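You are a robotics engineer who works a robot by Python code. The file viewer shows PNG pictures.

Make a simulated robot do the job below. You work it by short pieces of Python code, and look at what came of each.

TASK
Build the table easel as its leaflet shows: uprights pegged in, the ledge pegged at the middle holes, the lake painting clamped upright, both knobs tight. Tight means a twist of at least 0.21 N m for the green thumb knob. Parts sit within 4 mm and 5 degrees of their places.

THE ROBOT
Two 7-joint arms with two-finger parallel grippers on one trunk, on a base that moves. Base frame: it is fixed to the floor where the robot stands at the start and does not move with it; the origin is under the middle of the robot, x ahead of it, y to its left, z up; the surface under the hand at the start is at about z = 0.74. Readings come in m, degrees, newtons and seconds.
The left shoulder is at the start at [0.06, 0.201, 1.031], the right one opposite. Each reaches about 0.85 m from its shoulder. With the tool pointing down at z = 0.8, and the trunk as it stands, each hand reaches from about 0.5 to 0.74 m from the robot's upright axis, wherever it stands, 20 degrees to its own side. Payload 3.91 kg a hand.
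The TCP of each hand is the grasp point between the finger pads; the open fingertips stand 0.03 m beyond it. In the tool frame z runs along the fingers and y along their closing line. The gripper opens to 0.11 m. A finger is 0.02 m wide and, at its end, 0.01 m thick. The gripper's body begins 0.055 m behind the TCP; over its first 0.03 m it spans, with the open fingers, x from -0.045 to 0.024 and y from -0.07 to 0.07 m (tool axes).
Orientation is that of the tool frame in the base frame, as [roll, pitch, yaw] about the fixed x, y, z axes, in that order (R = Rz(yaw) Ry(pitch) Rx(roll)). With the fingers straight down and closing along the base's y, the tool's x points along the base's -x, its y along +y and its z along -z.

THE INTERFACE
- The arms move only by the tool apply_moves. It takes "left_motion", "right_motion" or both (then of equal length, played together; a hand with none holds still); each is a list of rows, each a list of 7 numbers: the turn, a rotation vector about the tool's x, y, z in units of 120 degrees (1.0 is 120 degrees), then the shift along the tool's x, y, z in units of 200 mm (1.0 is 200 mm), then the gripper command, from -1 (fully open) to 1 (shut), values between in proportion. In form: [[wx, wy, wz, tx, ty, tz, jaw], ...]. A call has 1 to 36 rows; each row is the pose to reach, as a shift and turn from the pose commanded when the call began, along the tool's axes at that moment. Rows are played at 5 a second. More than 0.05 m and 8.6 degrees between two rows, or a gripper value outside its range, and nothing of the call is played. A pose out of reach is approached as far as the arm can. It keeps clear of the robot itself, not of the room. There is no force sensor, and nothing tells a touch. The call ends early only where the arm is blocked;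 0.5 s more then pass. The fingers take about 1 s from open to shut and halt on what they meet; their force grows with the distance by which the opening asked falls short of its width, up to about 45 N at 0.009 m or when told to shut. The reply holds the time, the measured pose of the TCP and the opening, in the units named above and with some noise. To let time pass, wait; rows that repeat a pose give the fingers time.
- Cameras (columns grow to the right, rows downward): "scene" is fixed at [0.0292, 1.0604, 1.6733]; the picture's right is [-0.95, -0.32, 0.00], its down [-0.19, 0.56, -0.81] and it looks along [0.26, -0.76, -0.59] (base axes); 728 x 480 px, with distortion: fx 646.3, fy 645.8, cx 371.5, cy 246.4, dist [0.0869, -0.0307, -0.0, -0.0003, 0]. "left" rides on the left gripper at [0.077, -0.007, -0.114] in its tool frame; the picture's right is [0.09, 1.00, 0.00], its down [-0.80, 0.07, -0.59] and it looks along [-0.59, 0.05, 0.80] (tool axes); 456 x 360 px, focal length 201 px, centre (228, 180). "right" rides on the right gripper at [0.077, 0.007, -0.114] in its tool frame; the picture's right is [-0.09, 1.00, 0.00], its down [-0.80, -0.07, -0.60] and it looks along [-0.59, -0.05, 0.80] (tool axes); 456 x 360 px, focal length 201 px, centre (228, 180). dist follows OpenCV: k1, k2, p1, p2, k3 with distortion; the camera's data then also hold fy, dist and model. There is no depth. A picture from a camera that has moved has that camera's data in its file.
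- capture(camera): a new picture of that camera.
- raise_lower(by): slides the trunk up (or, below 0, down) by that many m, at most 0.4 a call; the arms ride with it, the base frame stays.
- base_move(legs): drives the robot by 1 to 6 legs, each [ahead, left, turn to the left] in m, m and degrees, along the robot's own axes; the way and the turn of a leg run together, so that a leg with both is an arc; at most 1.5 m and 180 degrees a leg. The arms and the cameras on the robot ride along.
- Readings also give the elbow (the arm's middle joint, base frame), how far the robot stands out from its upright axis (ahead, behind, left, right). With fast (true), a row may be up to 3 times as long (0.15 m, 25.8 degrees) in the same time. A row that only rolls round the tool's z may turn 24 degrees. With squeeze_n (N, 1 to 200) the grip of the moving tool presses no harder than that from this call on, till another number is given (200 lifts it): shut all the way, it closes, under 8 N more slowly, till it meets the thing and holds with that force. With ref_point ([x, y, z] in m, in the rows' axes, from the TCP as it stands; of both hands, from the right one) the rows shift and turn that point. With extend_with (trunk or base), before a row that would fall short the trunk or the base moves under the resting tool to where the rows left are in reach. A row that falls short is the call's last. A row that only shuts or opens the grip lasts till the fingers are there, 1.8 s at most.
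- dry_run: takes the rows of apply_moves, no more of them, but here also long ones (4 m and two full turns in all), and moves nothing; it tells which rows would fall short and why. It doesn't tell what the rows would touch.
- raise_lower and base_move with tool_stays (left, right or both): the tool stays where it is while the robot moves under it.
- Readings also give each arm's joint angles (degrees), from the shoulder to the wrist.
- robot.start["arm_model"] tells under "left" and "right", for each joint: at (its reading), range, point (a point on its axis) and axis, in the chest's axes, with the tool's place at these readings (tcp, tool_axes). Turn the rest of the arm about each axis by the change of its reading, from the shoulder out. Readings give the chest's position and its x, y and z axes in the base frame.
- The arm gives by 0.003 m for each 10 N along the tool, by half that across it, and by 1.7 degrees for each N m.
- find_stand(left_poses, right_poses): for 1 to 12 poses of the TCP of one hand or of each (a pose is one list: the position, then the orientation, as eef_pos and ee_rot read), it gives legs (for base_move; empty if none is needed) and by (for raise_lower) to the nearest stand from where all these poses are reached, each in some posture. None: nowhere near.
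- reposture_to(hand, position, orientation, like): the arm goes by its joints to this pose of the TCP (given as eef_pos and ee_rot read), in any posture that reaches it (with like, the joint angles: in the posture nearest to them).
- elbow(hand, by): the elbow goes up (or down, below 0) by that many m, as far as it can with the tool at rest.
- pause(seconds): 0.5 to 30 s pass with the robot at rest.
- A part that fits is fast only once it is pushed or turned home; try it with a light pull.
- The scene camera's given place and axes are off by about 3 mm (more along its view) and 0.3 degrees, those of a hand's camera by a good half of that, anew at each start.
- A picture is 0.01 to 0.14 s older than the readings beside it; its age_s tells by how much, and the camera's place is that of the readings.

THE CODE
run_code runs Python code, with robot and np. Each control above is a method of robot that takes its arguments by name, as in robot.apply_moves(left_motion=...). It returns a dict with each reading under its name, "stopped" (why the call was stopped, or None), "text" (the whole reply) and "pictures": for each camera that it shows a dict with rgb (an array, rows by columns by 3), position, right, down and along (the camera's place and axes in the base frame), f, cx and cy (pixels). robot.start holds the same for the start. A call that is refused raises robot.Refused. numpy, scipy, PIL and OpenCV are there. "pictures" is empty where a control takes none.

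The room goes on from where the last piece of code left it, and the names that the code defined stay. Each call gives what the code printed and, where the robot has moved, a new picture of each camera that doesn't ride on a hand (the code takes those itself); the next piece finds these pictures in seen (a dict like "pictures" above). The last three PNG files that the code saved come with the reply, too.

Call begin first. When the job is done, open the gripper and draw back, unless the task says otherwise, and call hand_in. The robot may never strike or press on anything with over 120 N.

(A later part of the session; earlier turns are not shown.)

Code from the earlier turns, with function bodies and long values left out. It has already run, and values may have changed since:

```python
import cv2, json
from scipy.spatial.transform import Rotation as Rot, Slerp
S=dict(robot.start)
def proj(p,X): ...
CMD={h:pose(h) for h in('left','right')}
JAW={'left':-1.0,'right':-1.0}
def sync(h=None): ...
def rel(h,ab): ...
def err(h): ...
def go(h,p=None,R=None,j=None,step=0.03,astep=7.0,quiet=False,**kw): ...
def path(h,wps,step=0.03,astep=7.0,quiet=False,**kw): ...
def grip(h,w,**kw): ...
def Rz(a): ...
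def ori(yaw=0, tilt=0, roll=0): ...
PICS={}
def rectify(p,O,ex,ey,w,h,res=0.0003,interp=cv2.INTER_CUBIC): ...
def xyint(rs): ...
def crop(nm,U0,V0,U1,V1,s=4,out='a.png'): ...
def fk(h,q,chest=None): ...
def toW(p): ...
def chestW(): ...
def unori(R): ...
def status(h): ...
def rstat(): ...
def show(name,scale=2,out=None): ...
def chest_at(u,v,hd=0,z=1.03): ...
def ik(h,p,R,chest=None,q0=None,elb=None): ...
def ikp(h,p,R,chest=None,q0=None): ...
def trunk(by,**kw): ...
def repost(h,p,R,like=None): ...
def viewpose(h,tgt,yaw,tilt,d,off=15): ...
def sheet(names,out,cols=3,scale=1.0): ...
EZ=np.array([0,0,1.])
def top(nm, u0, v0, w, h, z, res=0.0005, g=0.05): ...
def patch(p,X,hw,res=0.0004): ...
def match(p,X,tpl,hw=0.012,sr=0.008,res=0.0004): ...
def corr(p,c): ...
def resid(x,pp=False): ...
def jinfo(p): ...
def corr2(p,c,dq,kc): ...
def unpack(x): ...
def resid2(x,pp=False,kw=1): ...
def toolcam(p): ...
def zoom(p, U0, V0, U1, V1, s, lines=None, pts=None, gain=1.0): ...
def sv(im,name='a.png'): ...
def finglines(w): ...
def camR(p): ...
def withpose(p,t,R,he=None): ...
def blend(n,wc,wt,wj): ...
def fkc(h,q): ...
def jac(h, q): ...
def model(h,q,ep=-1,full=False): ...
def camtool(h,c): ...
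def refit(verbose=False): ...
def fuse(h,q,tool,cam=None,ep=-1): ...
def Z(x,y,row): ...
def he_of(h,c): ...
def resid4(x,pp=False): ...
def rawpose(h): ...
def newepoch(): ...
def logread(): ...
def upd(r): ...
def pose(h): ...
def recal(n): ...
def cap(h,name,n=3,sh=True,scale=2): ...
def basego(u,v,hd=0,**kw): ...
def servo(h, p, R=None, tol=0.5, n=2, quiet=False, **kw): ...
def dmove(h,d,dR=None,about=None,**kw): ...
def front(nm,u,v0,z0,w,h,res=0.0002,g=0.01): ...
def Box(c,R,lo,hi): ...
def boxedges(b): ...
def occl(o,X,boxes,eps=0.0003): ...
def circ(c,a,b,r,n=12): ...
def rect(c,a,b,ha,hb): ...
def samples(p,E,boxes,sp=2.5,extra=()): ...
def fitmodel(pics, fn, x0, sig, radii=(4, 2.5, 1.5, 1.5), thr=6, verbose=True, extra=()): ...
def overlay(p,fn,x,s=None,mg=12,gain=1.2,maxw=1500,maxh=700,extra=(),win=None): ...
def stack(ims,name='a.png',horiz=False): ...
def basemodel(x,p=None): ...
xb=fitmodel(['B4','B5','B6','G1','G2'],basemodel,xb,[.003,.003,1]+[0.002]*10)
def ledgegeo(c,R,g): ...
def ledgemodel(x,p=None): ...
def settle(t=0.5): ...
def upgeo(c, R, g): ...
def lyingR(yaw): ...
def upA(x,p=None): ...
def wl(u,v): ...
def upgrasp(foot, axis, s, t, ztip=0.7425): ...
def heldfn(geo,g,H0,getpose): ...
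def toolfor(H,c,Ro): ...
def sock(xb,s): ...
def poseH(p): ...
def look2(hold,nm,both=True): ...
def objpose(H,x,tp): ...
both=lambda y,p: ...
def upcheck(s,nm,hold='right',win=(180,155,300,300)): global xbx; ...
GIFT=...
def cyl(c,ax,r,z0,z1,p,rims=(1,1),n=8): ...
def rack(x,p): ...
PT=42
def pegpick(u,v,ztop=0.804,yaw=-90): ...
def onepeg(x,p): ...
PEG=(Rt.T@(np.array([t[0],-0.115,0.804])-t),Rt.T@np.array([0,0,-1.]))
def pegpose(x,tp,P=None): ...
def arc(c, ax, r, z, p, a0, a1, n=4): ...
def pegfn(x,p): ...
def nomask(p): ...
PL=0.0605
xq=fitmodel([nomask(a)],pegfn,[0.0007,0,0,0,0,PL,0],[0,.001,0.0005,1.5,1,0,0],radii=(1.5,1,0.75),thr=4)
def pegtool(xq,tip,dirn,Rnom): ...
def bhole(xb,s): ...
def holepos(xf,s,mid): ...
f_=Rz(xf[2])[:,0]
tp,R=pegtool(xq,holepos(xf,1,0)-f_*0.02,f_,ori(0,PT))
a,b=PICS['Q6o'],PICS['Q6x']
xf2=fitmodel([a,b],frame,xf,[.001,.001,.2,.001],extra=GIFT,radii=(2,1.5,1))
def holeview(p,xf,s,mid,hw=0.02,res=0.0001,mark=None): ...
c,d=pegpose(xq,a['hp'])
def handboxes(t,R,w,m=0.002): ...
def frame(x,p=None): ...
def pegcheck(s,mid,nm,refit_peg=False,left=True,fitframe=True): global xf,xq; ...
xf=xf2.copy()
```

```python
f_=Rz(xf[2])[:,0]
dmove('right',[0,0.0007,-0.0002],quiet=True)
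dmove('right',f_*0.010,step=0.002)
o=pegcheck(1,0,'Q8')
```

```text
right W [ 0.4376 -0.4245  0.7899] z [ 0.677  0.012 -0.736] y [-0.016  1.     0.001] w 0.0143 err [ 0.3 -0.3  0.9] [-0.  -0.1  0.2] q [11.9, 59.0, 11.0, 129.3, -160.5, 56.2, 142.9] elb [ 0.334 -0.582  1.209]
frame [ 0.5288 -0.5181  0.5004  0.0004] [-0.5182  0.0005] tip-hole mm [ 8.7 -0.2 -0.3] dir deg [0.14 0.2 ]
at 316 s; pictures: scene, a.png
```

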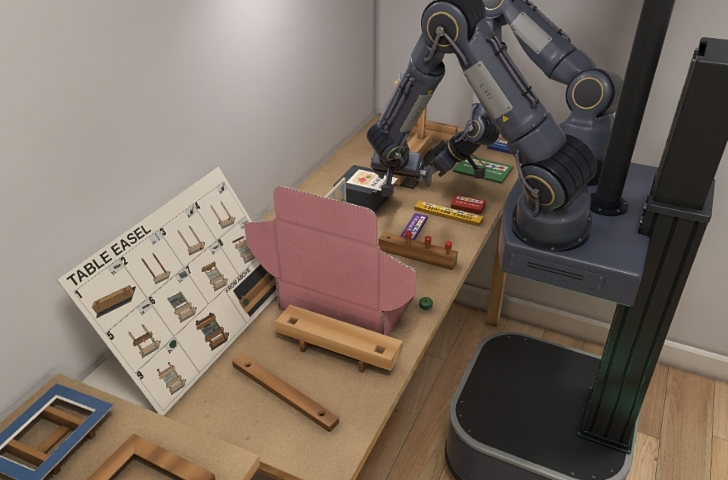

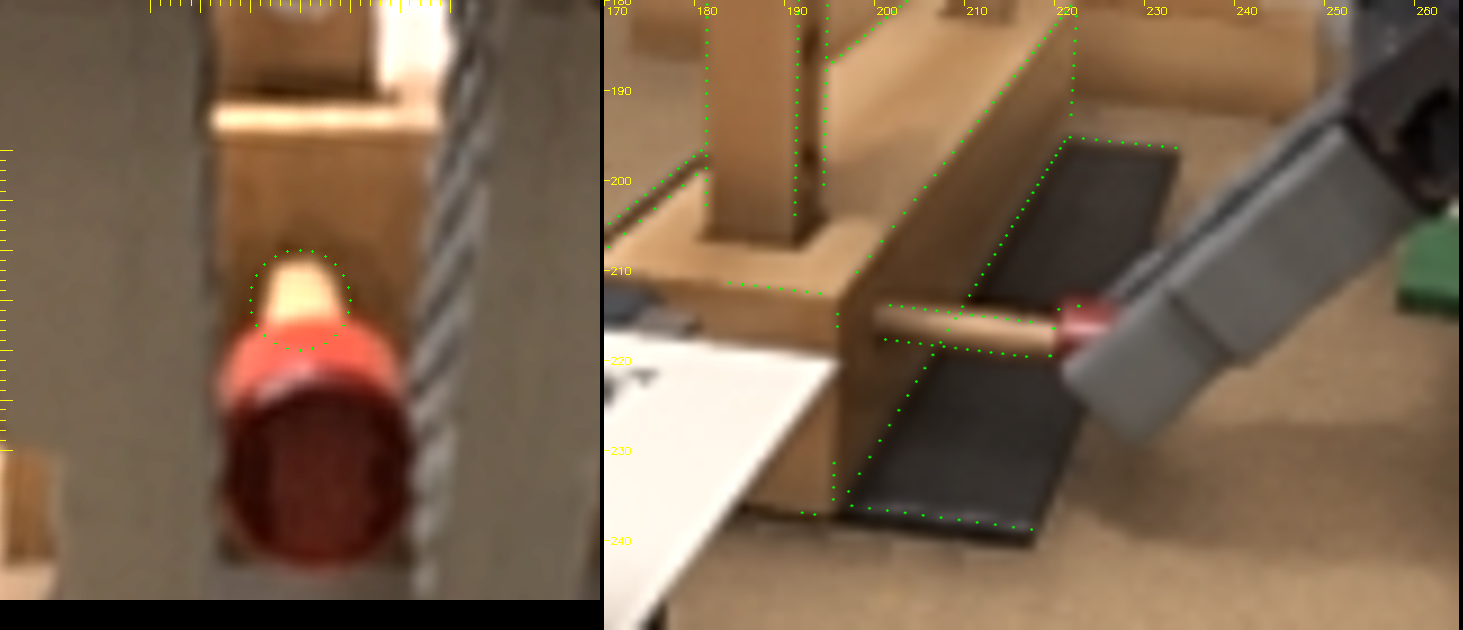

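```python
dmove('right',f_*0.013,step=0.002)
o=pegcheck(1,0,'Q9')
if abs(xf[0]-0.5288)<0.0015:
    dmove('right',f_*0.017,step=0.002)
    o=pegcheck(1,0,'Q10')
```

```text
right W [ 0.4505 -0.4242  0.7896] z [ 0.677  0.012 -0.736] y [-0.016  1.     0.001] w 0.0143 err [ 0.2 -0.1  0.6] [-0.  -0.1  0.2] q [11.7, 58.7, 11.1, 127.0, -159.6, 53.8, 141.8] elb [ 0.331 -0.582  1.21 ]
frame [ 0.5291 -0.5181  0.5469  0.    ] [-0.5182  0.    ] tip-hole mm [21.6  0.2 -0.3] dir deg [0.11 0.2 ]
right W [ 0.4669 -0.4228  0.7896] z [ 0.676  0.012 -0.737] y [-0.017  1.     0.001] w 0.0143 err [-0.4  1.2  0.6] [-0.   0.1  0.2] q [11.3, 58.6, 11.3, 124.1, -158.1, 51.0, 140.3] elb [ 0.334 -0.579  1.212]
frame [ 0.5293 -0.5179  0.7027  0.0001] [-0.5179  0.0001] tip-hole mm [37.7  0.6 -0.3] dir deg [-0.03  0.11]
at 319 s; pictures: scene, a.png
```

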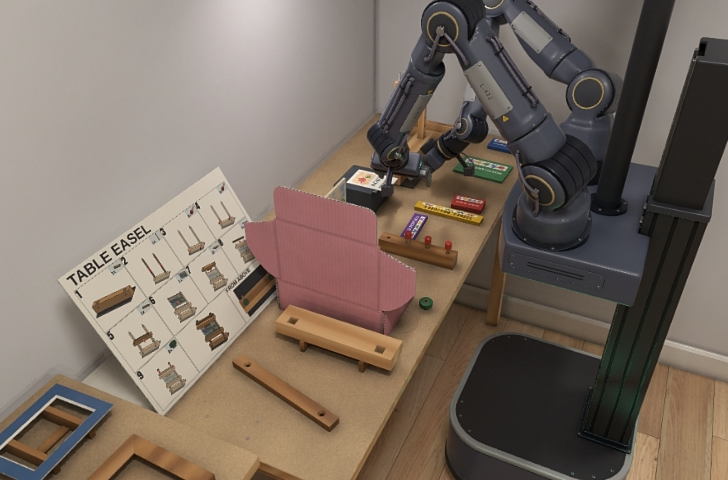

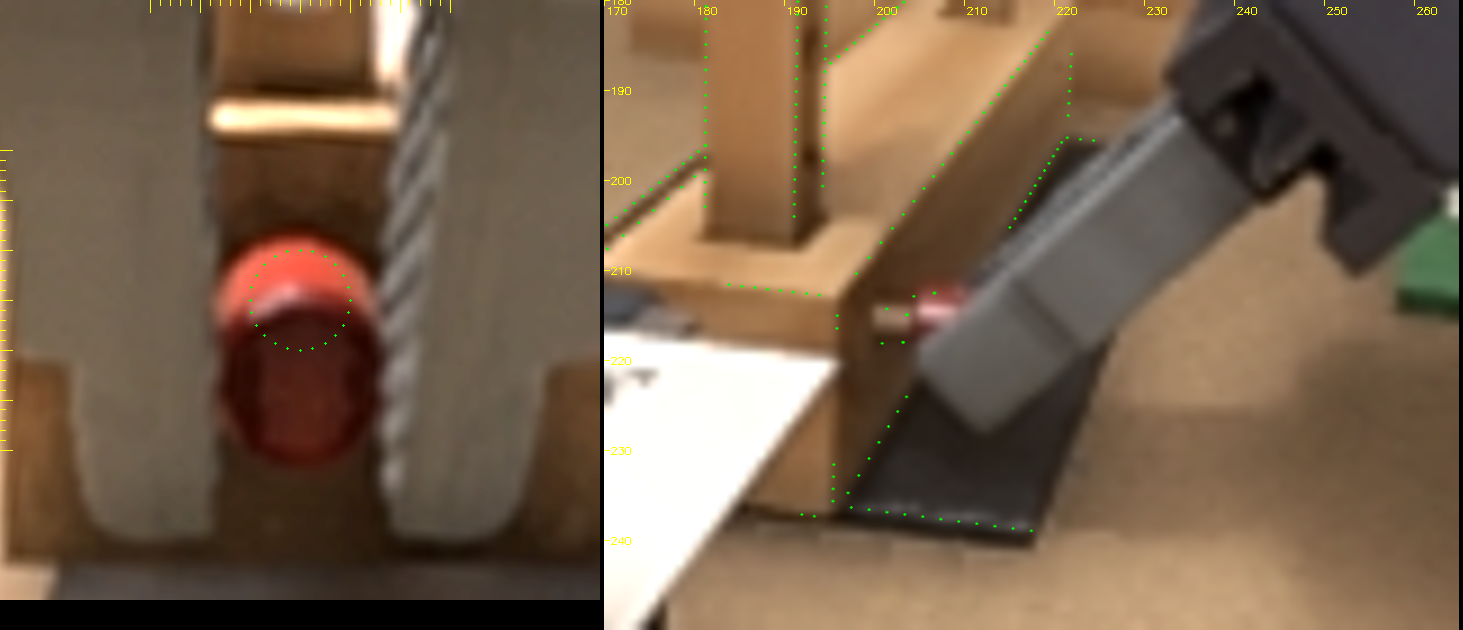

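```python
dmove('right',f_*0.0065,step=0.0015)
o=pegcheck(1,0,'Q11')
dmove('right',f_*0.002,step=0.001)
o=pegcheck(1,0,'Q12')
stack([zoom(n,175,190,235,245,8,gain=1.5) for n in('Q10x','Q11x','Q12x')],'b.png',True)
```

```text
right W [ 0.4736 -0.423   0.7902] z [ 0.678  0.009 -0.735] y [-0.014  1.    -0.   ] w 0.0143 err [-0.1  0.9  1.3] [-0.1 -0.1  0.1] q [11.0, 58.6, 11.3, 122.8, -157.4, 50.1, 139.7] elb [ 0.334 -0.58   1.215]
frame [ 0.5292 -0.5179  0.6633  0.0004] [-0.518   0.0005] tip-hole mm [44.8  0.6 -0.2] dir deg [-0.17  0.24]
right W [ 0.474  -0.4238  0.7897] z [ 0.678  0.012 -0.735] y [-0.015  1.     0.002] w 0.0143 err [-1.8  0.   0.7] [ 0.  -0.1  0.1] q [11.3, 58.6, 11.3, 122.7, -157.7, 49.9, 139.7] elb [ 0.334 -0.58   1.212]
frame [ 0.5293 -0.5186  0.3164  0.0004] [-0.5187  0.0004] tip-hole mm [44.3  0.9 -0.3] dir deg [0.29 0.23]
at 322 s; pictures: scene, a.png, b.png
```

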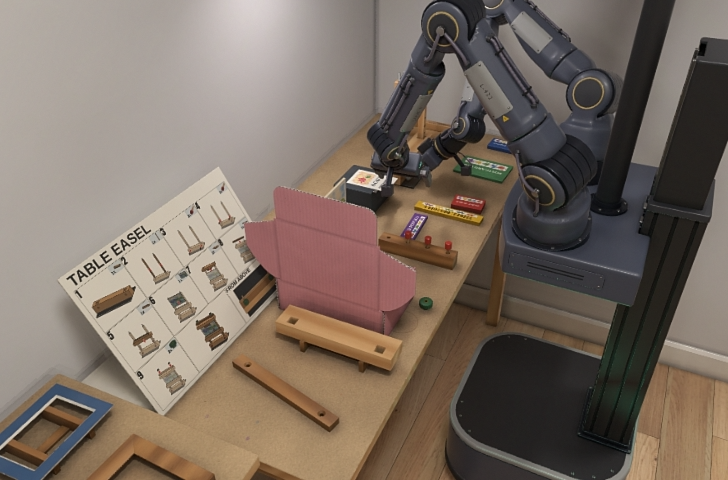

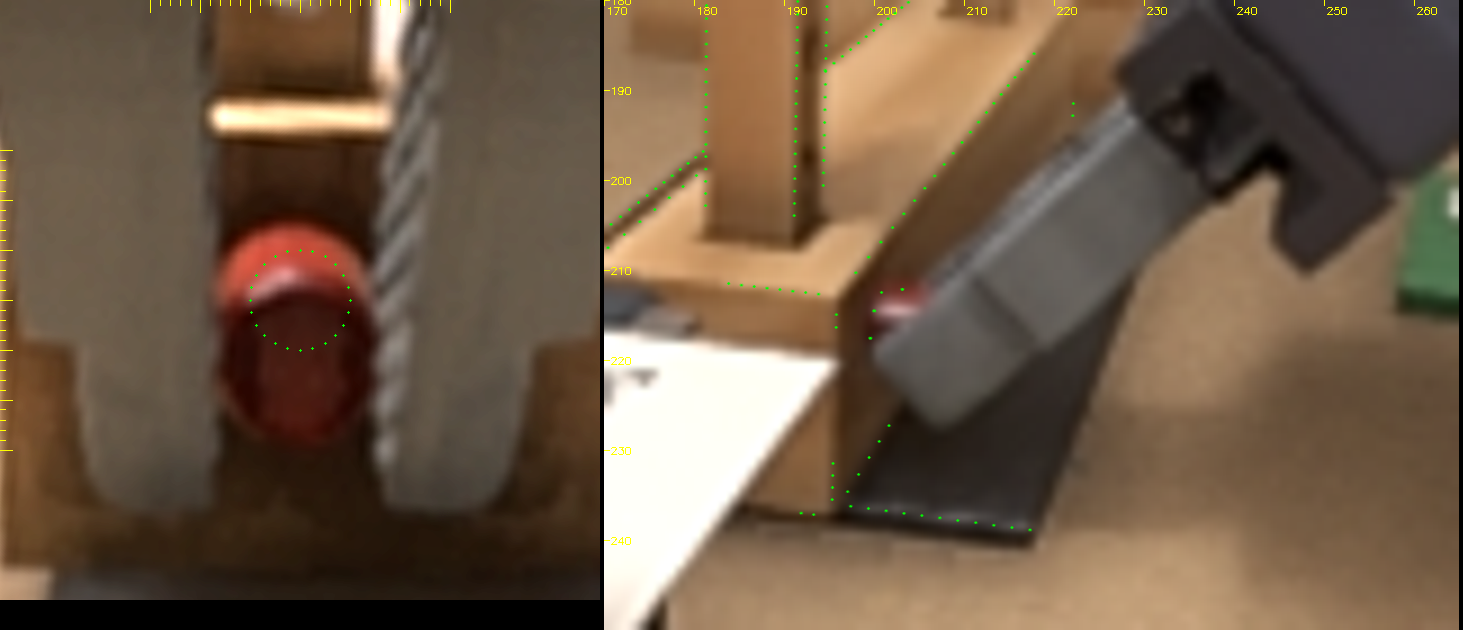

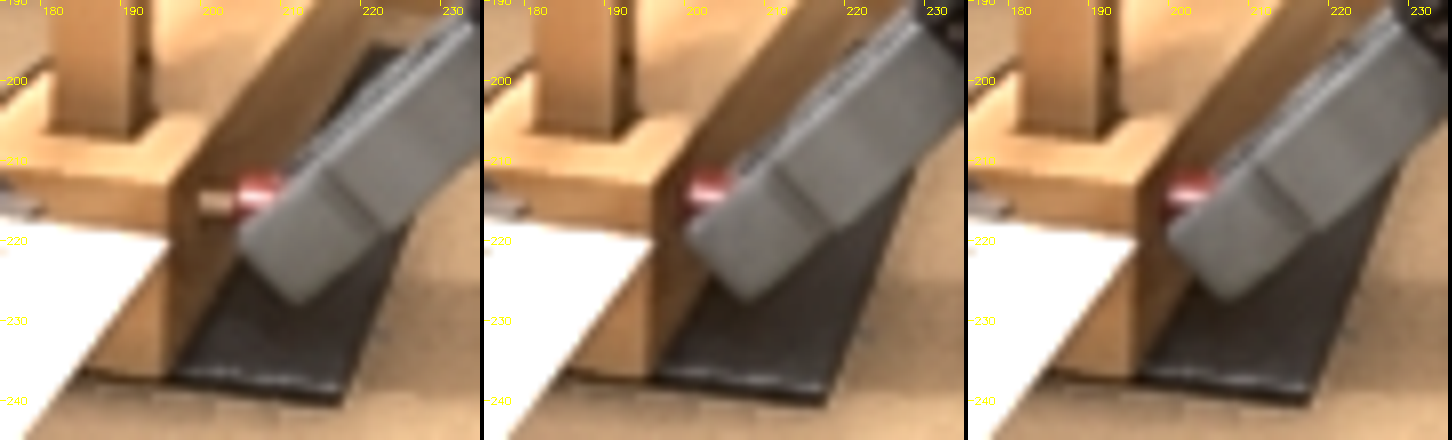

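```python
def shift(p,q,win):
    # sub-pixel shift of a window between two pictures of a resting camera (flipped coordinates)
    U0,V0,U1,V1=win; f=lambda r:cv2.cvtColor(np.ascontiguousarray(r['rgb'][::-1,::-1]),cv2.COLOR_RGB2GRAY).astype(np.float32)
    A,B=f(p),f(q); t=cv2.resize(A[V0:V1,U0:U1],None,fx=8,fy=8,interpolation=cv2.INTER_CUBIC); im=cv2.resize(B[V0-8:V1+8,U0-8:U1+8],None,fx=8,fy=8,interpolation=cv2.INTER_CUBIC)
    c=cv2.matchTemplate(im,t,cv2.TM_CCOEFF_NORMED); _,mx,_,(j,i)=cv2.minMaxLoc(c); return (j-64)/8,(i-64)/8,round(mx,2)
for k,dd in enumerate((-0.0018,-0.001,-0.001)):
    dmove('right',f_*dd,step=0.001); b=cap('left','t%d'%k,sh=False)
    print('finger',shift(PICS['Q12x'],b,(203,212,218,229)),'base',shift(PICS['Q12x'],b,(178,200,197,216)))
stack([zoom(n,175,190,235,245,6,gain=1.5) for n in('Q12x','t0','t1','t2')],'b.png',True)
```

```text
right W [ 0.4735 -0.4233  0.7894] z [ 0.675  0.012 -0.738] y [-0.016  1.     0.001] w 0.0143 err [-0.4  0.6  0.4] [-0.   0.1  0.2] q [11.2, 58.6, 11.3, 122.7, -157.5, 49.7, 139.6] elb [ 0.334 -0.579  1.216]
finger (0.0, 0.0, 1.0) base (0.0, 0.0, 1.0)
right W [ 0.4732 -0.4233  0.7893] z [ 0.676  0.011 -0.737] y [-0.016  1.     0.001] w 0.0143 err [0.3 0.7 0.3] [-0.   0.   0.2] q [11.2, 58.7, 11.3, 122.8, -157.6, 50.0, 139.7] elb [ 0.334 -0.58   1.212]
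finger (0.0, 0.0, 1.0) base (0.0, 0.0, 1.0)
right W [ 0.4718 -0.4233  0.7897] z [ 0.677  0.013 -0.736] y [-0.017  1.     0.002] w 0.0143 err [-0.2  0.6  0.7] [ 0.  -0.1  0.2] q [11.4, 58.6, 11.4, 123.2, -157.9, 50.3, 139.8] elb [ 0.334 -0.58   1.212]
finger (0.875, 0.0, 1.0) base (0.125, 0.0, 0.99)
at 323 s; pictures: scene, b.png
```

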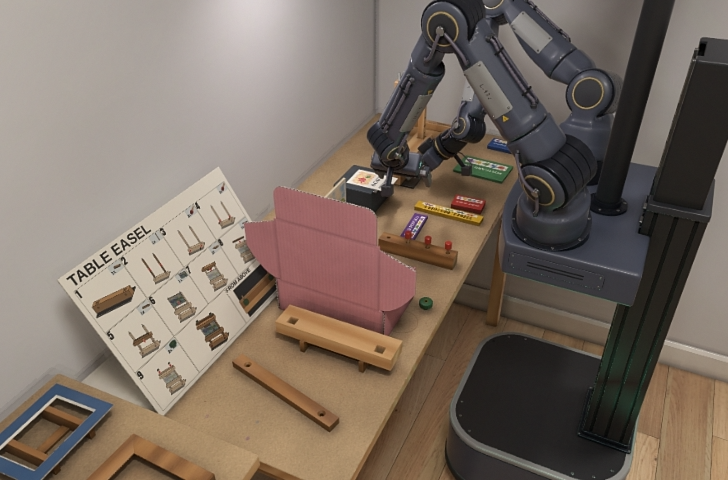

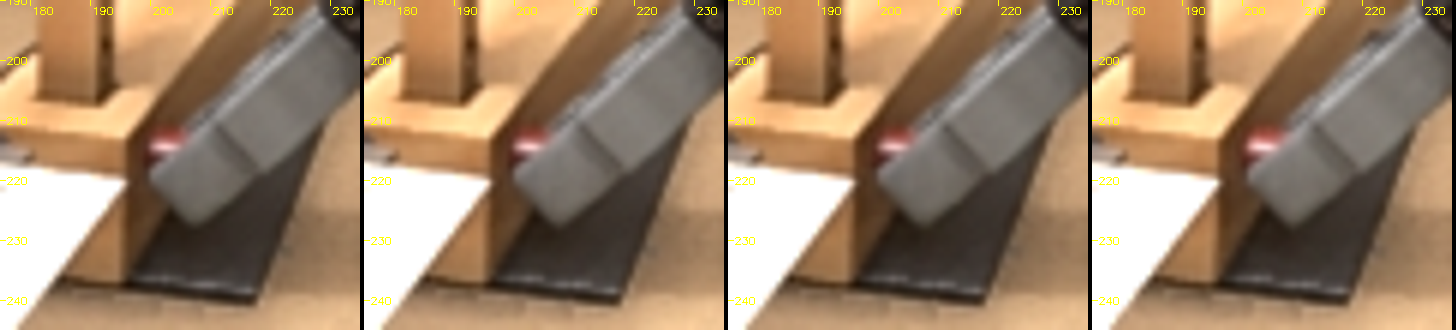

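```python
for k,dd in enumerate((0.0038,0.001,0.001,0.001)):
    dmove('right',f_*dd,step=0.001); b=cap('left','t%d'%k,sh=False)
    sb=shift(PICS['Q12x'],b,(178,200,197,216))
    print('finger',shift(PICS['Q12x'],b,(203,212,218,229)),'base',sb,'plate',shift(PICS['Q12x'],b,(200,232,224,244)))
    if abs(sb[0])>0.3: break
```

```text
right W [ 0.474  -0.4236  0.7898] z [ 0.675  0.013 -0.737] y [-0.017  1.     0.003] w 0.0143 err [-1.8  0.3  0.9] [0.1 0.1 0.2] q [10.4, 58.3, 10.4, 122.7, -157.9, 49.2, 140.6] elb [ 0.334 -0.576  1.216]
finger (0.125, -0.125, 1.0) base (0.0, 0.0, 1.0) plate (0.0, 0.0, 1.0)
right W [ 0.4736 -0.4239  0.7892] z [ 0.674  0.013 -0.738] y [-0.017  1.     0.002] w 0.0143 err [-3.2  0.   0.2] [0.  0.2 0.2] q [10.5, 58.4, 10.4, 122.7, -157.9, 49.2, 140.5] elb [ 0.334 -0.576  1.216]
finger (-0.125, -0.125, 1.0) base (-0.125, 0.0, 1.0) plate (-0.125, 0.0, 1.0)
right W [ 0.4739 -0.4238  0.7891] z [ 0.673  0.012 -0.74 ] y [-0.016  1.     0.002] w 0.0143 err [-3.9  0.1  0.1] [0.  0.3 0.2] q [10.4, 58.4, 10.4, 122.6, -157.6, 49.1, 140.4] elb [ 0.334 -0.576  1.216]
finger (-0.125, -0.125, 1.0) base (-0.125, 0.0, 1.0) plate (0.0, 0.0, 1.0)
right W [ 0.4753 -0.4237  0.7895] z [ 0.671  0.012 -0.742] y [-0.015  1.     0.003] w 0.0143 err [-3.5  0.1  0.5] [0.1 0.4 0.1] q [10.3, 58.2, 10.4, 122.4, -157.2, 48.6, 140.2] elb [ 0.335 -0.577  1.214]
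finger (-0.375, -0.25, 1.0) base (-0.25, -0.125, 0.99) plate (-0.375, 0.0, 1.0)
at 326 s; pictures: scene
```

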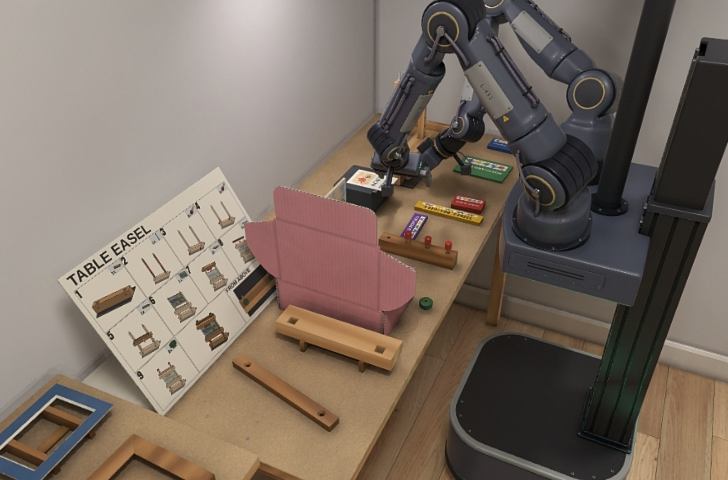

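```python
dmove('right',-f_*0.003,quiet=True)
grip('right',0.032,quiet=True)
dmove('right',-f_*0.035+[0,0,0.015],quiet=True)
cap('left','t1',sh=False); cap('right','t2',sh=False)
stack([zoom('t1',160,170,260,250,7,gain=1.3),zoom('t2',170,160,290,240,7,gain=1.3)],'b.png',True)
def fetchpeg(u,v,nm):
    global PEG,xq
    go('left',[0.42,-0.02,1.12],ori(-60,20),quiet=True)
    p0=CMD['right'][0]; go('right',[0.40,p0[1],0.93],ori(0,30),quiet=True)
    tp,R=pegpick(u,v)
    path('right',[([0.39,-0.30,0.97],ori(-50,0)),(tp+[0,0,0.08],R)])
    servo('right',tp+[0,0,0.03],R,n=1)
    p=cap('right',nm+'a',sh=False)
    f=lambda x,p:(arc(np.array(x[:3]),EZ,0.0079,-0.002,p,0,360,16),[])
    xp=fitmodel([p],f,[u,v,0.804],[.002,.0005,0],radii=(2,1.2,1)); print(xp)
    im=overlay(p,f,xp,s=8,mg=20)
    tp,R=pegpick(xp[0],v); dmove('right',tp-pose('right')[0],step=0.008)
    grip('right',0.0,squeeze_n=200)
    if not 0.012<S['right_grip_width']<0.016: print('bad grip'); return False
    p=cap('right',nm+'b',sh=False); t,Rt=p['tool']
    PEG=(Rt.T@(np.array([t[0],v,0.804])-t),Rt.T@np.array([0,0,-1.])); PEG[0][1]=0; print(PEG)
    dmove('right',[0,0,0.05],step=0.005,quiet=True); dmove('right',[0,0,0.06],quiet=True)
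    path('right',[([0.39,-0.28,0.97],ori(-50,0)),([0.40,-0.34,0.94],ori(0,PT))])
    a=look2('right',nm+'c',False); a['holder']='right'
    xq=fitmodel([nomask(a)],pegfn,[0.0007,-0.0003,0,0,0,PL,0],[0,.001,0.0005,1.5,1,0,0],radii=(2.5,1.5,1,0.75),thr=4); print(xq)
    stack([im,overlay(nomask(a),pegfn,xq,s=12,mg=10)],'a.png',True); return True
fetchpeg(0.3664,-0.115,'Pg2')
```

```text
right W [ 0.3674 -0.1277  0.8951] z [ 0.     0.74  -0.672] y [ 1.    -0.002 -0.001] w 0.0324 err [ 1.   2.9 -1.9] [-0.2  0.1 -0.1] q [-2.2, 58.7, 31.7, 111.2, -4.1, 5.1, 111.9] elb [ 0.338 -0.513  1.236]
right W [ 0.3651 -0.1328  0.8499] z [-0.001  0.742 -0.671] y [1.    0.002 0.001] w 0.0324 err [-0.4  0.7  1. ] [-0.3 -0.   0. ] q [0.5, 65.6, 30.3, 110.7, -6.4, 0.9, 107.7] elb [ 0.356 -0.519  1.194]
fit n/med [(16, 0.5)]
[ 0.3663 -0.1144  0.804 ]
right W [ 0.3677 -0.1316  0.8161] z [ 0.     0.741 -0.671] y [ 1. -0.  0.] w 0.0324 err [ 1.3 -0.4  0.2] [-0.4  0.1 -0.1] q [1.8, 71.2, 29.1, 108.3, -7.8, -1.0, 105.1] elb [ 0.371 -0.514  1.166]
right W [ 0.3669 -0.1318  0.8164] z [-0.     0.744 -0.669] y [ 1.     0.    -0.001] w 0.0143 err [ 0.5 -0.6  0.4] [-0.2  0.1 -0.1] q [2.1, 71.3, 29.3, 108.5, -7.9, -1.1, 105.0] elb [ 0.372 -0.516  1.164]
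(array([0.0022, 0.    , 0.0204]), array([-0.7435,  0.    ,  0.6687]))
right W [ 0.401  -0.3389  0.9396] z [ 0.67  -0.002 -0.743] y [0.004 1.    0.   ] w 0.0143 err [ 1.   1.1 -0.4] [ 0.  -0.  -0.2] q [-29.6, 32.4, 2.1, 135.2, -115.9, 40.2, 135.2] elb [ 0.208 -0.482  1.366]
fit n/med [(22, 0.09)]
[ 0.0007 -0.0007  0.0002  0.1347 -0.1069  0.0605  0.    ]
at 347 s; pictures: scene, b.png, a.png
```

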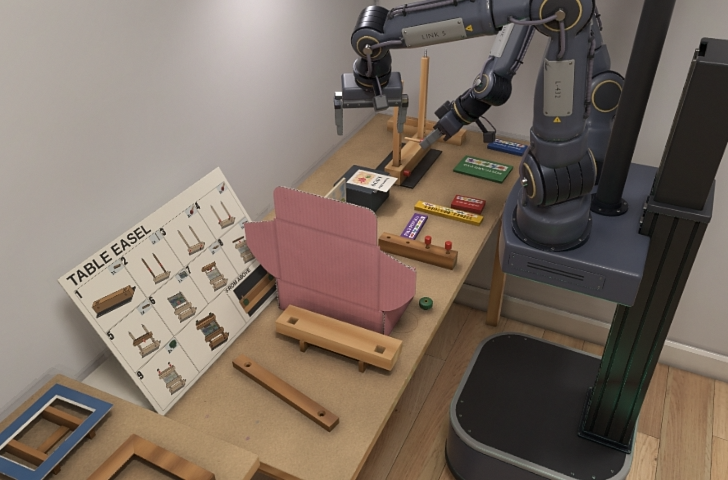

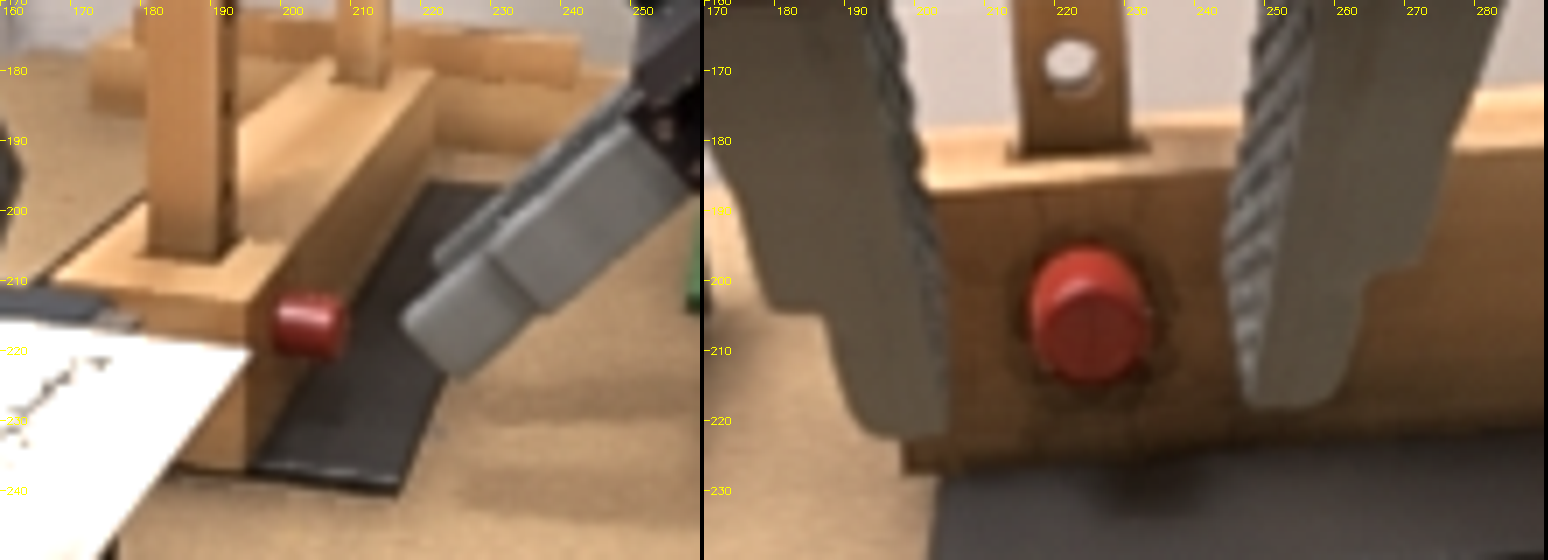

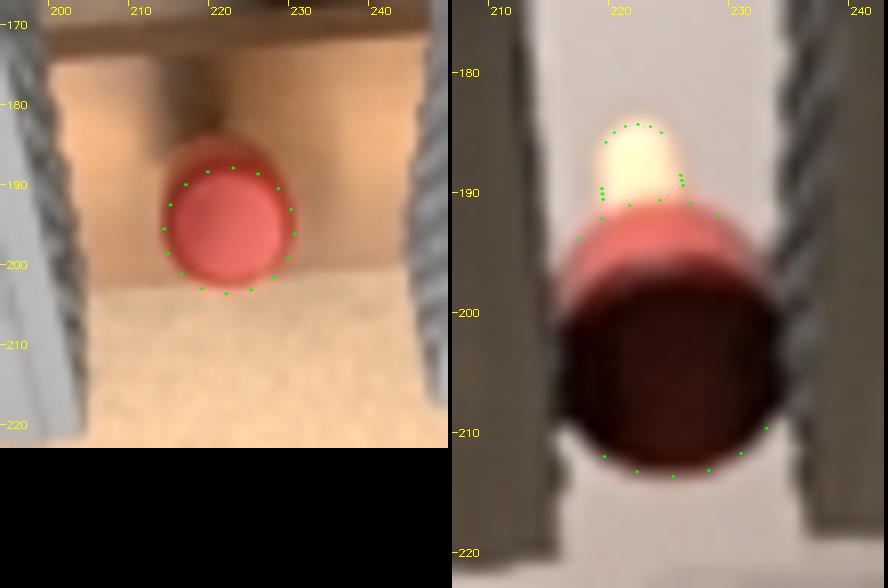

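```python
xf=np.array([0.5295,-0.5182,0.45,0.0003])
def tohole(s,mid,gap=0.016):
    f_=Rz(xf[2])[:,0]; H=holepos(xf,s,mid)
    tp,R=pegtool(xq,H-f_*gap,f_,ori(0,PT))
    path('right',[([0.40,tp[1],0.90],R),(tp+[0,0,0.03],R)],quiet=True); servo('right',tp,R,n=1)
tohole(-1,0)
path('left',[([0.43,-0.25,1.0],ori(-85,35)),([0.42,-0.41,0.89],ori(-82,42))])
o=pegcheck(-1,0,'Q20'); show('Q20o'); show('Q20x')
```

```text
STOPPED: stopped in row 13 (right hand): the arm was blocked; the commanded pose is now the measured one
!! deviation [-0.9909 -1.2204  9.9884] [ 0.032   0.1446 -0.1362]
clock: 350.2
left_eef_pos: [0.4158, -0.0664, 1.1187]
left_ee_rot: [-179.8, 20.0, 114.0]
left_grip_width: 0.1101
left_joint angles: [-52.6, 9.3, -62.0, 98.1, 7.8, 67.4, -72.3]
left_elbow: [0.0828, -0.0024, 1.3909]
right_eef_pos: [0.3467, -0.6572, 0.8308]
right_ee_rot: [-179.9, 41.9, 174.2]
right_grip_width: 0.0143
right_joint angles: [76.4, 48.0, 47.6, 128.5, -158.8, 30.2, 96.0]
right_elbow: [0.024, -0.7803, 1.1935]
right joints allow a turn about the tool's z of: [150.0, -270.0]
trunk travel left (down, up): [-0.51, 0.08]
robot x, y, heading: [-0.0371, -0.2636, -6.2]
stands out: [0.495, 0.287, 0.368, 0.588]
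chest position: [-0.0358, -0.2632, 1.0664]
chest axes: [[0.9939, -0.1106, -0.0012], [0.1106, 0.9939, -0.0002], [0.0012, 0.0001, 1.0]]
stopped in row 13 (right hand): the arm was blocked; the commanded pose is now the measured one
STOPPED: stopped in row 2 (right hand): the arm was blocked; the commanded pose is now the measured one
!! deviation [-0.1823 -1.5458 37.5635] [-0.0513  0.1309 -0.1395]
clock: 350.9
left_eef_pos: [0.4159, -0.0642, 1.1185]
left_ee_rot: [-179.9, 20.2, 113.9]
left_grip_width: 0.1101
left_joint angles: [-52.5, 9.3, -61.9, 98.0, 7.8, 67.5, -72.3]
left_elbow: [0.0828, -0.0024, 1.3909]
right_eef_pos: [0.3468, -0.6567, 0.8292]
right_ee_rot: [-179.8, 42.1, 174.3]
right_grip_width: 0.0143
right_joint angles: [76.5, 48.8, 47.7, 128.1, -158.5, 30.5, 95.1]
right_elbow: [0.0218, -0.7847, 1.191]
right joints allow a turn about the tool's z of: [150.0, -270.0]
trunk travel left (down, up): [-0.51, 0.08]
robot x, y, heading: [-0.0371, -0.2634, -6.3]
stands out: [0.495, 0.287, 0.37, 0.588]
chest position: [-0.0374, -0.2624, 1.0649]
chest axes: [[0.9938, -0.1107, -0.001], [0.1107, 0.9938, -0.0014], [0.0011, 0.0012, 1.0]]
stopped in row 2 (right hand): the arm was blocked; the commanded pose is now the measured one
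left W [ 0.422  -0.412   0.8862] z [ 0.091 -0.664 -0.742] y [ 0.99   0.141 -0.004] w 0.1101 err [ 2.  -2.  -3.8] [-0.1  0.2  0.1] q [-35.5, 56.3, -9.3, 101.7, 77.3, 23.8, -124.1] elb [ 0.282 -0.151  1.298]
frame [ 0.5306 -0.5184  0.5646 -0.0001] [-0.5183 -0.0002] tip-hole mm [-17.9  -2.   37.7] dir deg [-0.31 -0.17]
at 354 s; pictures: scene, a.png, Q20o.png, Q20x.png
```

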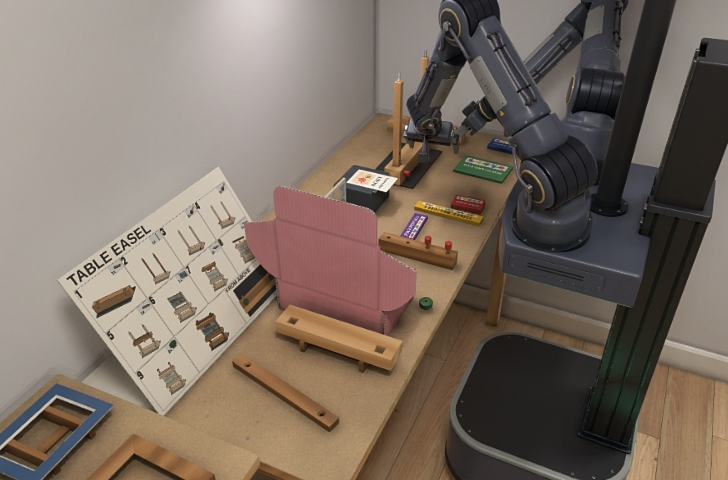

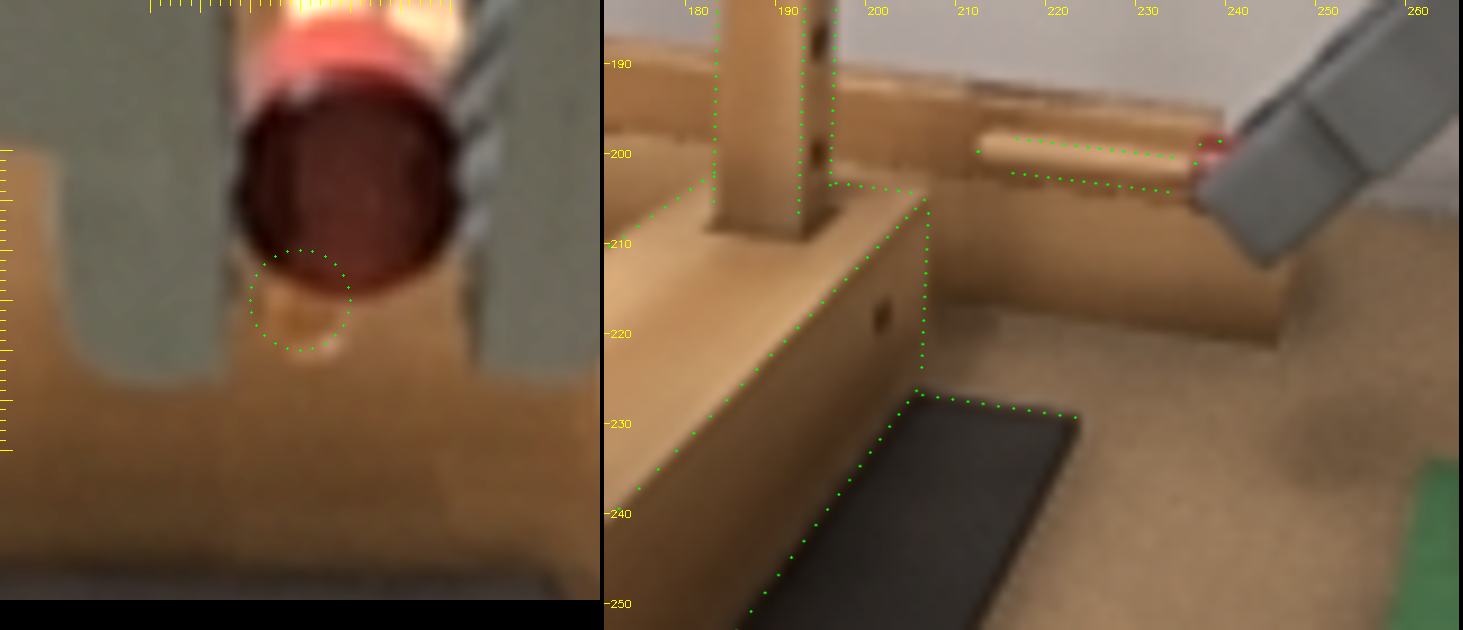

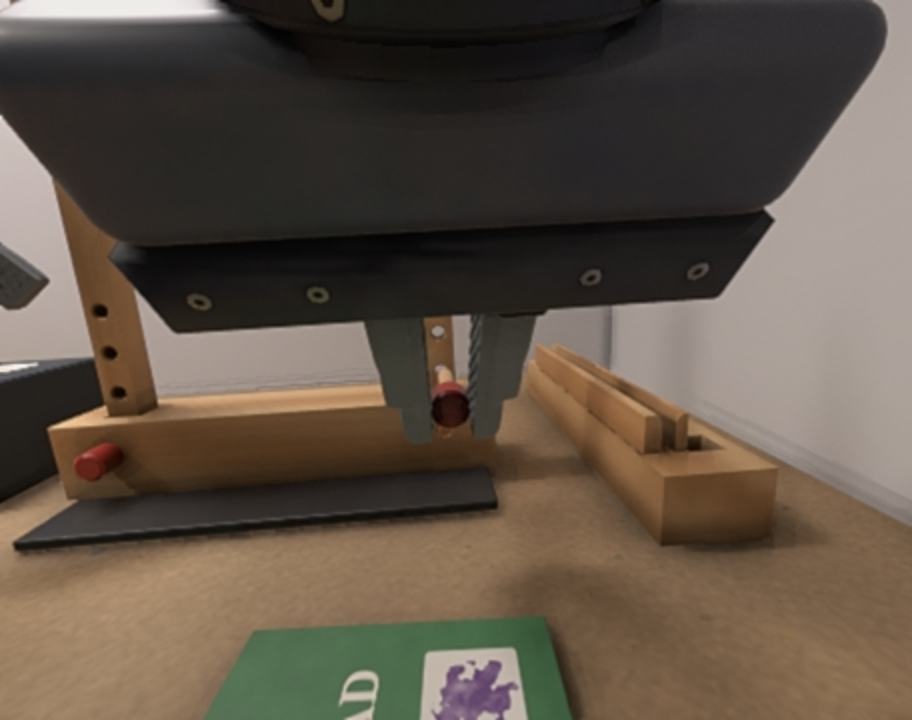

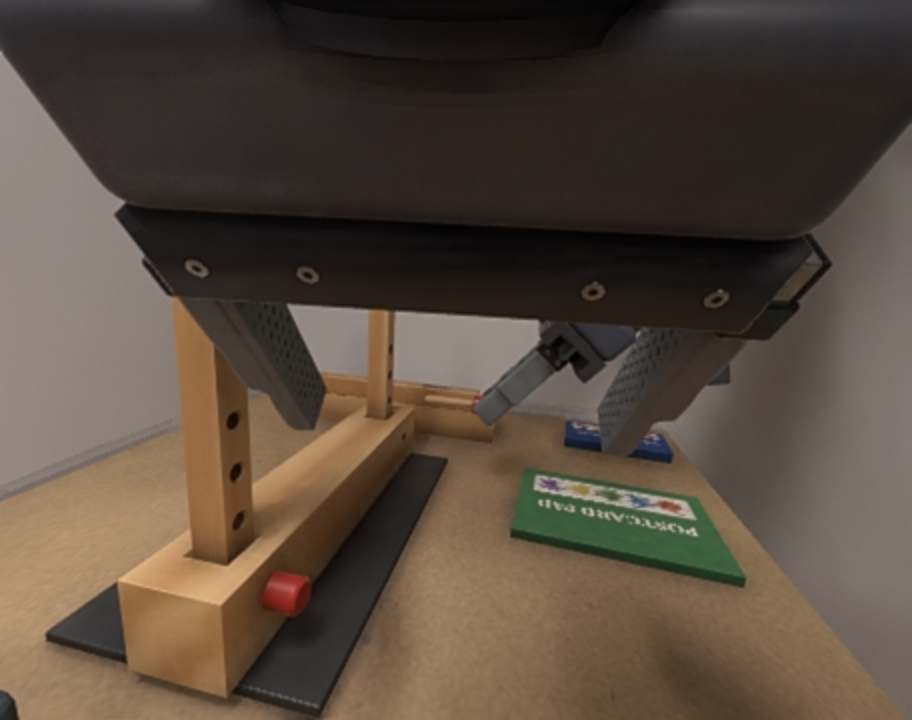

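```python
class Halt(Exception): pass
def play(h,ab,quiet=False,**kw):
    for i in range(0,len(ab),36):
        ch=ab[i:i+36]
        r=upd(robot.apply_moves(**{h+'_motion':[[float(x) for x in row] for row in rel(h,ch)]},**kw))
        S['last']=r
        CMD[h]=(ch[-1][0].copy(),ch[-1][1].copy()); JAW[h]=ch[-1][2]
        e,a=err(h)
        if r.get('stopped') or np.linalg.norm(e)>12 or np.linalg.norm(a)>4 or 'out of reach' in r['text']:
            print('!! deviation',e,a); print(r['text']); sync(h); status(h); raise Halt()
    if not quiet: status(h)
    return True
r=upd(robot.elbow(hand='right',by=0.08)); sync('right'); status('right'); rstat()
path('left',[([0.42,-0.30,1.02],ori(-80,30)),([0.40,-0.1,1.12],ori(-60,20))])
go('right',[0.39,-0.60,0.92],ori(0,PT)); rstat()
```

```text
STOPPED: stopped (right hand): the arm was blocked; the commanded pose is now the measured one
right W [ 0.4157 -0.6165  0.8274] z [ 0.668  0.002 -0.744] y [-0.008  1.    -0.004] w 0.0143 err [0. 0. 0.] [0. 0. 0.] q [76.2, 48.5, 47.1, 128.2, -159.4, 30.5, 96.0] elb [ 0.111 -0.773  1.195]
robot W [-0.0079 -0.2661] 0.1 chest z 1.0669 [-0.509, 0.081] [0.501, 0.287, 0.299, 0.588]
left W [ 0.4008 -0.1029  1.1148] z [ 0.165 -0.301 -0.939] y [ 0.866  0.501 -0.009] w 0.1101 err [ 0.8 -2.9 -5.2] [-0.3  0.4  0.1] q [-72.6, 10.1, -68.8, 104.8, 7.2, 62.2, -59.5] elb [ 0.067 -0.006  1.396]
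right W [ 0.3895 -0.6003  0.9203] z [ 0.667 -0.002 -0.745] y [ 0.001  1.    -0.002] w 0.0143 err [-0.5 -0.3  0.3] [-0.1  0.2 -0.1] q [85.4, 27.6, 62.9, 136.8, -140.7, 22.1, 93.3] elb [ 0.063 -0.715  1.293]
robot W [-0.0079 -0.2661] 0.1 chest z 1.0646 [-0.509, 0.081] [0.476, 0.287, 0.318, 0.531]
at 361 s; pictures: scene
```

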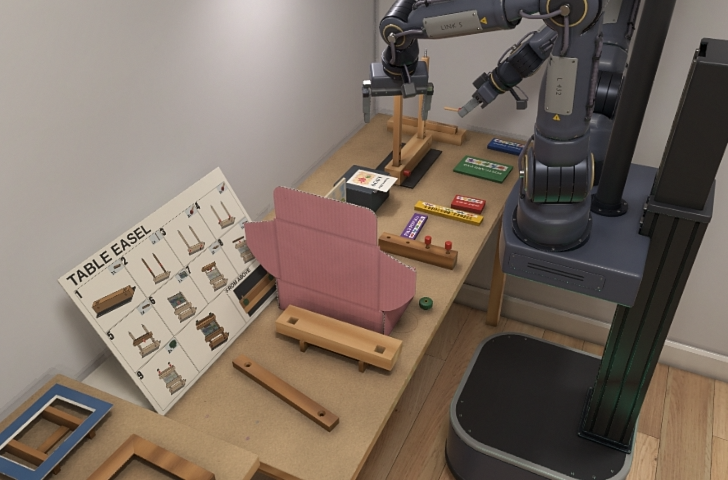

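```python
basego(0.0,-0.185,0)
go('right',[0.38,-0.55,0.97],ori(0,PT))
q=ikp('right',[0.38,-0.55,0.97],ori(0,PT),q0=[25,20,-5,130,-20,-30,-10])
ikp('right',[0.42,-0.613,0.79],ori(0,PT),q0=q)
repost('right',[0.38,-0.55,0.97],ori(0,PT),like=q); rstat()
a=look2('right','t1',False); a['holder']='right'
xq=fitmodel([nomask(a)],pegfn,xq,[0,.001,0.0005,1.5,1,0,0],radii=(2.5,1.5,1,0.75),thr=4); print(xq)
```

```text
(new stand)
robot W [-0.0014 -0.1805] 0.0 chest z 1.0642 [-0.509, 0.081] [0.476, 0.287, 0.319, 0.532]
right W [ 0.3797 -0.5531  0.9699] z [ 0.669  0.003 -0.743] y [0.002 1.    0.006] w 0.0143 err [-0.3 -3.1 -0.1] [ 0.3  0.  -0.1] q [112.3, 11.6, 81.1, 134.0, -139.3, 0.6, 95.4] elb [ 0.031 -0.558  1.352]
right err 0.0 q [ 29.   3.  -8. 134. -84. -12.  44.] elbow [ 0.071 -0.506  1.379] wrist [ 0.243 -0.55   1.122]
right err 0.0 q [ 33.  44. -20. 116. -52. -37.   8.] elbow [ 0.253 -0.586  1.252] wrist [ 0.283 -0.613  0.942]
Traceback (most recent call last):
  File "code75", line 6, in <module>
    repost('right',[0.38,-0.55,0.97],ori(0,PT),like=q); rstat()
    ~~~~~~^^^^^^^^^^^^^^^^^^^^^^^^^^^^^^^^^^^^^^^^^^^^
  File "code14", line 54, in repost
    r=upd(robot.reposture_to(hand=h,position=[float(x) for x in BW@np.array(p,float)],orientation=[float(x) for x in toRPY(BW@R)],**kw)); S['last']=r
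          ~~~~~~~~~~~~~~~~~~^^^^^^^^^^^^^^^^^^^^^^^^^^^^^^^^^^^^^^^^^^^^^^^^^^^^^^^^^^^^^^^^^^^^^^^^^^^^^^^^^^^^^^^^^^^^^^^^^^^^^^^^^^^
Refused: it found no way there; nothing moved
at 363 s; pictures: scene
```

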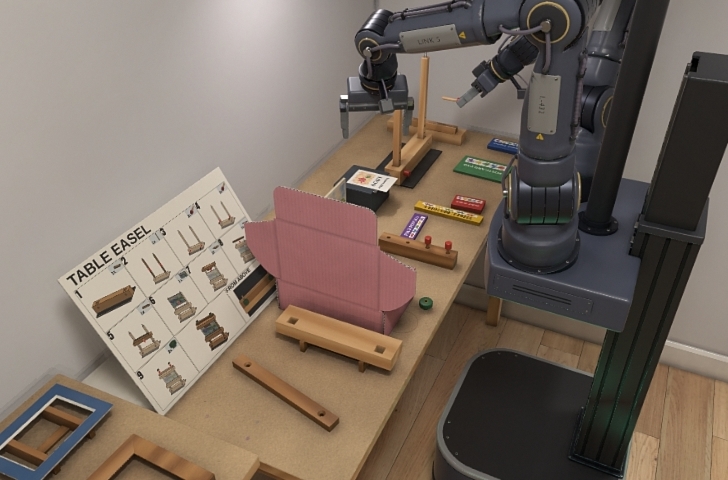

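```python
go('right',[0.38,-0.45,1.0],ori(0,5)); rstat()
try:
    repost('right',[0.38,-0.45,1.0],ori(0,5),like=[10,10,10,120,-25,50,15]); rstat()
except robot.Refused as ex: print(ex)
```

```text
right W [ 0.3788 -0.4502  1.0005] z [ 0.083 -0.006 -0.997] y [ 0.005  1.    -0.006] w 0.0143 err [-1.2 -0.2  0.5] [-0.3  0.3 -0.3] q [115.8, -41.0, 87.8, 117.3, -149.1, -53.6, 139.5] elb [ 0.156 -0.282  1.372]
robot W [-0.0014 -0.1806] -0.1 chest z 1.0642 [-0.509, 0.081] [0.476, 0.287, 0.32, 0.322]
it found no way there; nothing moved
at 366 s; pictures: scene
```

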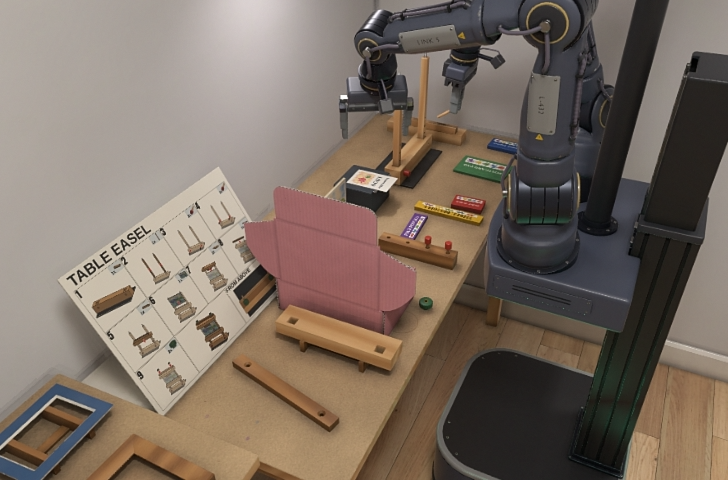

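```python
go('left',[0.38,0.08,1.2],ori(0,0))
go('right',[0.40,-0.42,1.17],ori(0,0)); rstat()
def jpath(h,q1,q0=None):
    q0=np.array(q0 if q0 is not None else S[h+'_joint angles']); P=np.array([fk(h,q0+(np.array(q1)-q0)*t,chestW())[0] for t in np.linspace(0,1,21)])
    print('  dev',np.linalg.norm(P-P[0],axis=1).max().round(3),'min',P.min(0).round(2),'max',P.max(0).round(2))
pp,RR=pose('right')
cands=[]
for q0 in([10,10,10,90,-25,80,15],[10,10,10,90,155,-80,-165],[10,10,10,90,-160,-80,165],[60,5,60,90,-160,-80,165],[110,-30,90,90,30,80,-40],[80,0,70,90,-10,80,-10]):
    q=ikp('right',pp,RR,q0=q0); jpath('right',q); cands.append(q)
```

```text
left W [0.3796 0.0812 1.2002] z [ 0.001 -0.004 -1.   ] y [-0.004  1.    -0.004] w 0.1101 err [-0.4  1.2  0.2] [-0.2 -0.1  0.2] q [-84.7, 13.3, -89.1, 87.3, -6.5, 90.8, -4.1] elb [0.067 0.059 1.397]
right W [ 0.3969 -0.4191  1.1683] z [ 0.002 -0.003 -1.   ] y [ 0.006  1.    -0.003] w 0.0143 err [-3.1  0.9 -1.7] [-0.2 -0.1 -0.3] q [110.3, -50.8, 68.0, 90.6, -147.8, -94.2, 142.2] elb [ 0.148 -0.226  1.351]
robot W [-0.0014 -0.1806] 0.0 chest z 1.0646 [-0.509, 0.081] [0.45, 0.287, 0.335, 0.292]
right err 0.0 q [  3.   6.  16.  90. -21.  89.  15.] elbow [ 0.095 -0.497  1.38 ] wrist [ 0.396 -0.419  1.373]
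  dev 0.352 min [ 0.4  -0.59  1.17] max [ 0.5  -0.39  1.5 ]
right err 0.0 q [   3.    6.   16.   90.  159.  -89. -165.] elbow [ 0.095 -0.497  1.38 ] wrist [ 0.396 -0.419  1.373]
  dev 0.516 min [ 0.23 -0.69  1.17] max [ 0.43 -0.24  1.65]
right err 0.0 q [ -75.   36. -100.   90. -163.  -87.  157.] elbow [ 0.111 -0.295  1.388] wrist [ 0.396 -0.419  1.373]
  dev 0.168 min [ 0.31 -0.53  1.11] max [ 0.4  -0.42  1.29]
right err 0.0 q [ 105.  -36.   80.   90. -163.  -87.  157.] elbow [ 0.111 -0.295  1.388] wrist [ 0.396 -0.419  1.373]
  dev 0.004 min [ 0.39 -0.42  1.17] max [ 0.4  -0.42  1.17]
right err 0.0 q [106. -40.  77.  90.  21.  89. -27.] elbow [ 0.12  -0.274  1.38 ] wrist [ 0.396 -0.419  1.373]
  dev 0.293 min [ 0.4  -0.59  1.17] max [ 0.6  -0.4   1.38]
right err 0.0 q [ 45.  12.  68.  90. -30.  93.  24.] elbow [ 0.11  -0.542  1.358] wrist [ 0.396 -0.419  1.373]
  dev 0.308 min [ 0.4  -0.54  1.17] max [ 0.55 -0.39  1.43]
at 370 s; pictures: scene
```

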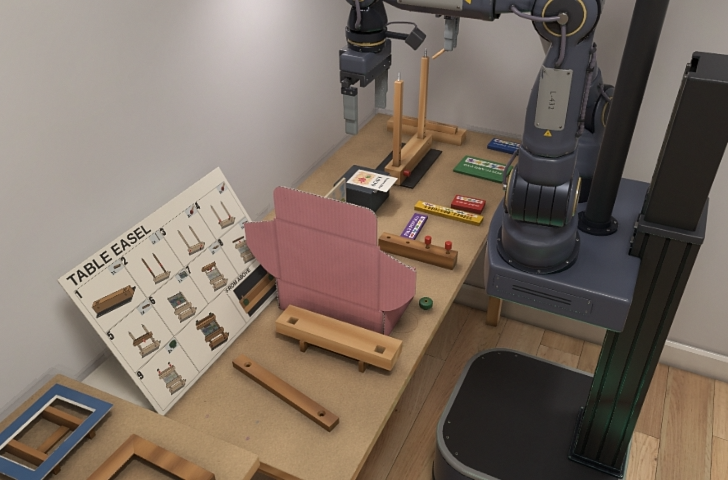

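```python
def jline(h,q0,q1):
    q0=np.array(q0,float);q1=np.array(q1,float); F=[fk(h,q0+(q1-q0)*t,chestW()) for t in np.linspace(0,1,21)]; P=np.array([f[0] for f in F]); El=np.array([f[2][3] for f in F])
    d=P[-1]-P[0]; t=np.clip((P-P[0])@d/(d@d+1e-9),0,1); print('  dev',np.linalg.norm(P-P[0]-t[:,None]*d,axis=1).max().round(3),'min',P.min(0).round(2),'max',P.max(0).round(2),'elb v',El[:,1].min().round(2),El[:,1].max().round(2))
qn=S['right_joint angles']; qm=[5,6,14,100,-25,5,15]; qe=[5,6,14,100,-22,78,15]
jline('right',qn,qm); jline('right',qm,qe)
qm1=[105,-20,90,100,-150,-5,145]; jline('right',qn,qm1); jline('right',qm1,qm)
```

```text
dev 0.241 min [ 0.4  -0.46  1.17] max [ 0.58 -0.35  1.47] elb v -0.5 -0.22
  dev 0.04 min [ 0.39 -0.42  1.11] max [ 0.58 -0.38  1.26] elb v -0.5 -0.5
  dev 0.041 min [ 0.4  -0.5   1.16] max [ 0.57 -0.42  1.25] elb v -0.38 -0.22
  dev 0.084 min [ 0.55 -0.5   1.25] max [ 0.58 -0.38  1.33] elb v -0.5 -0.38
at 370 s; pictures: none, as the robot has not moved
```

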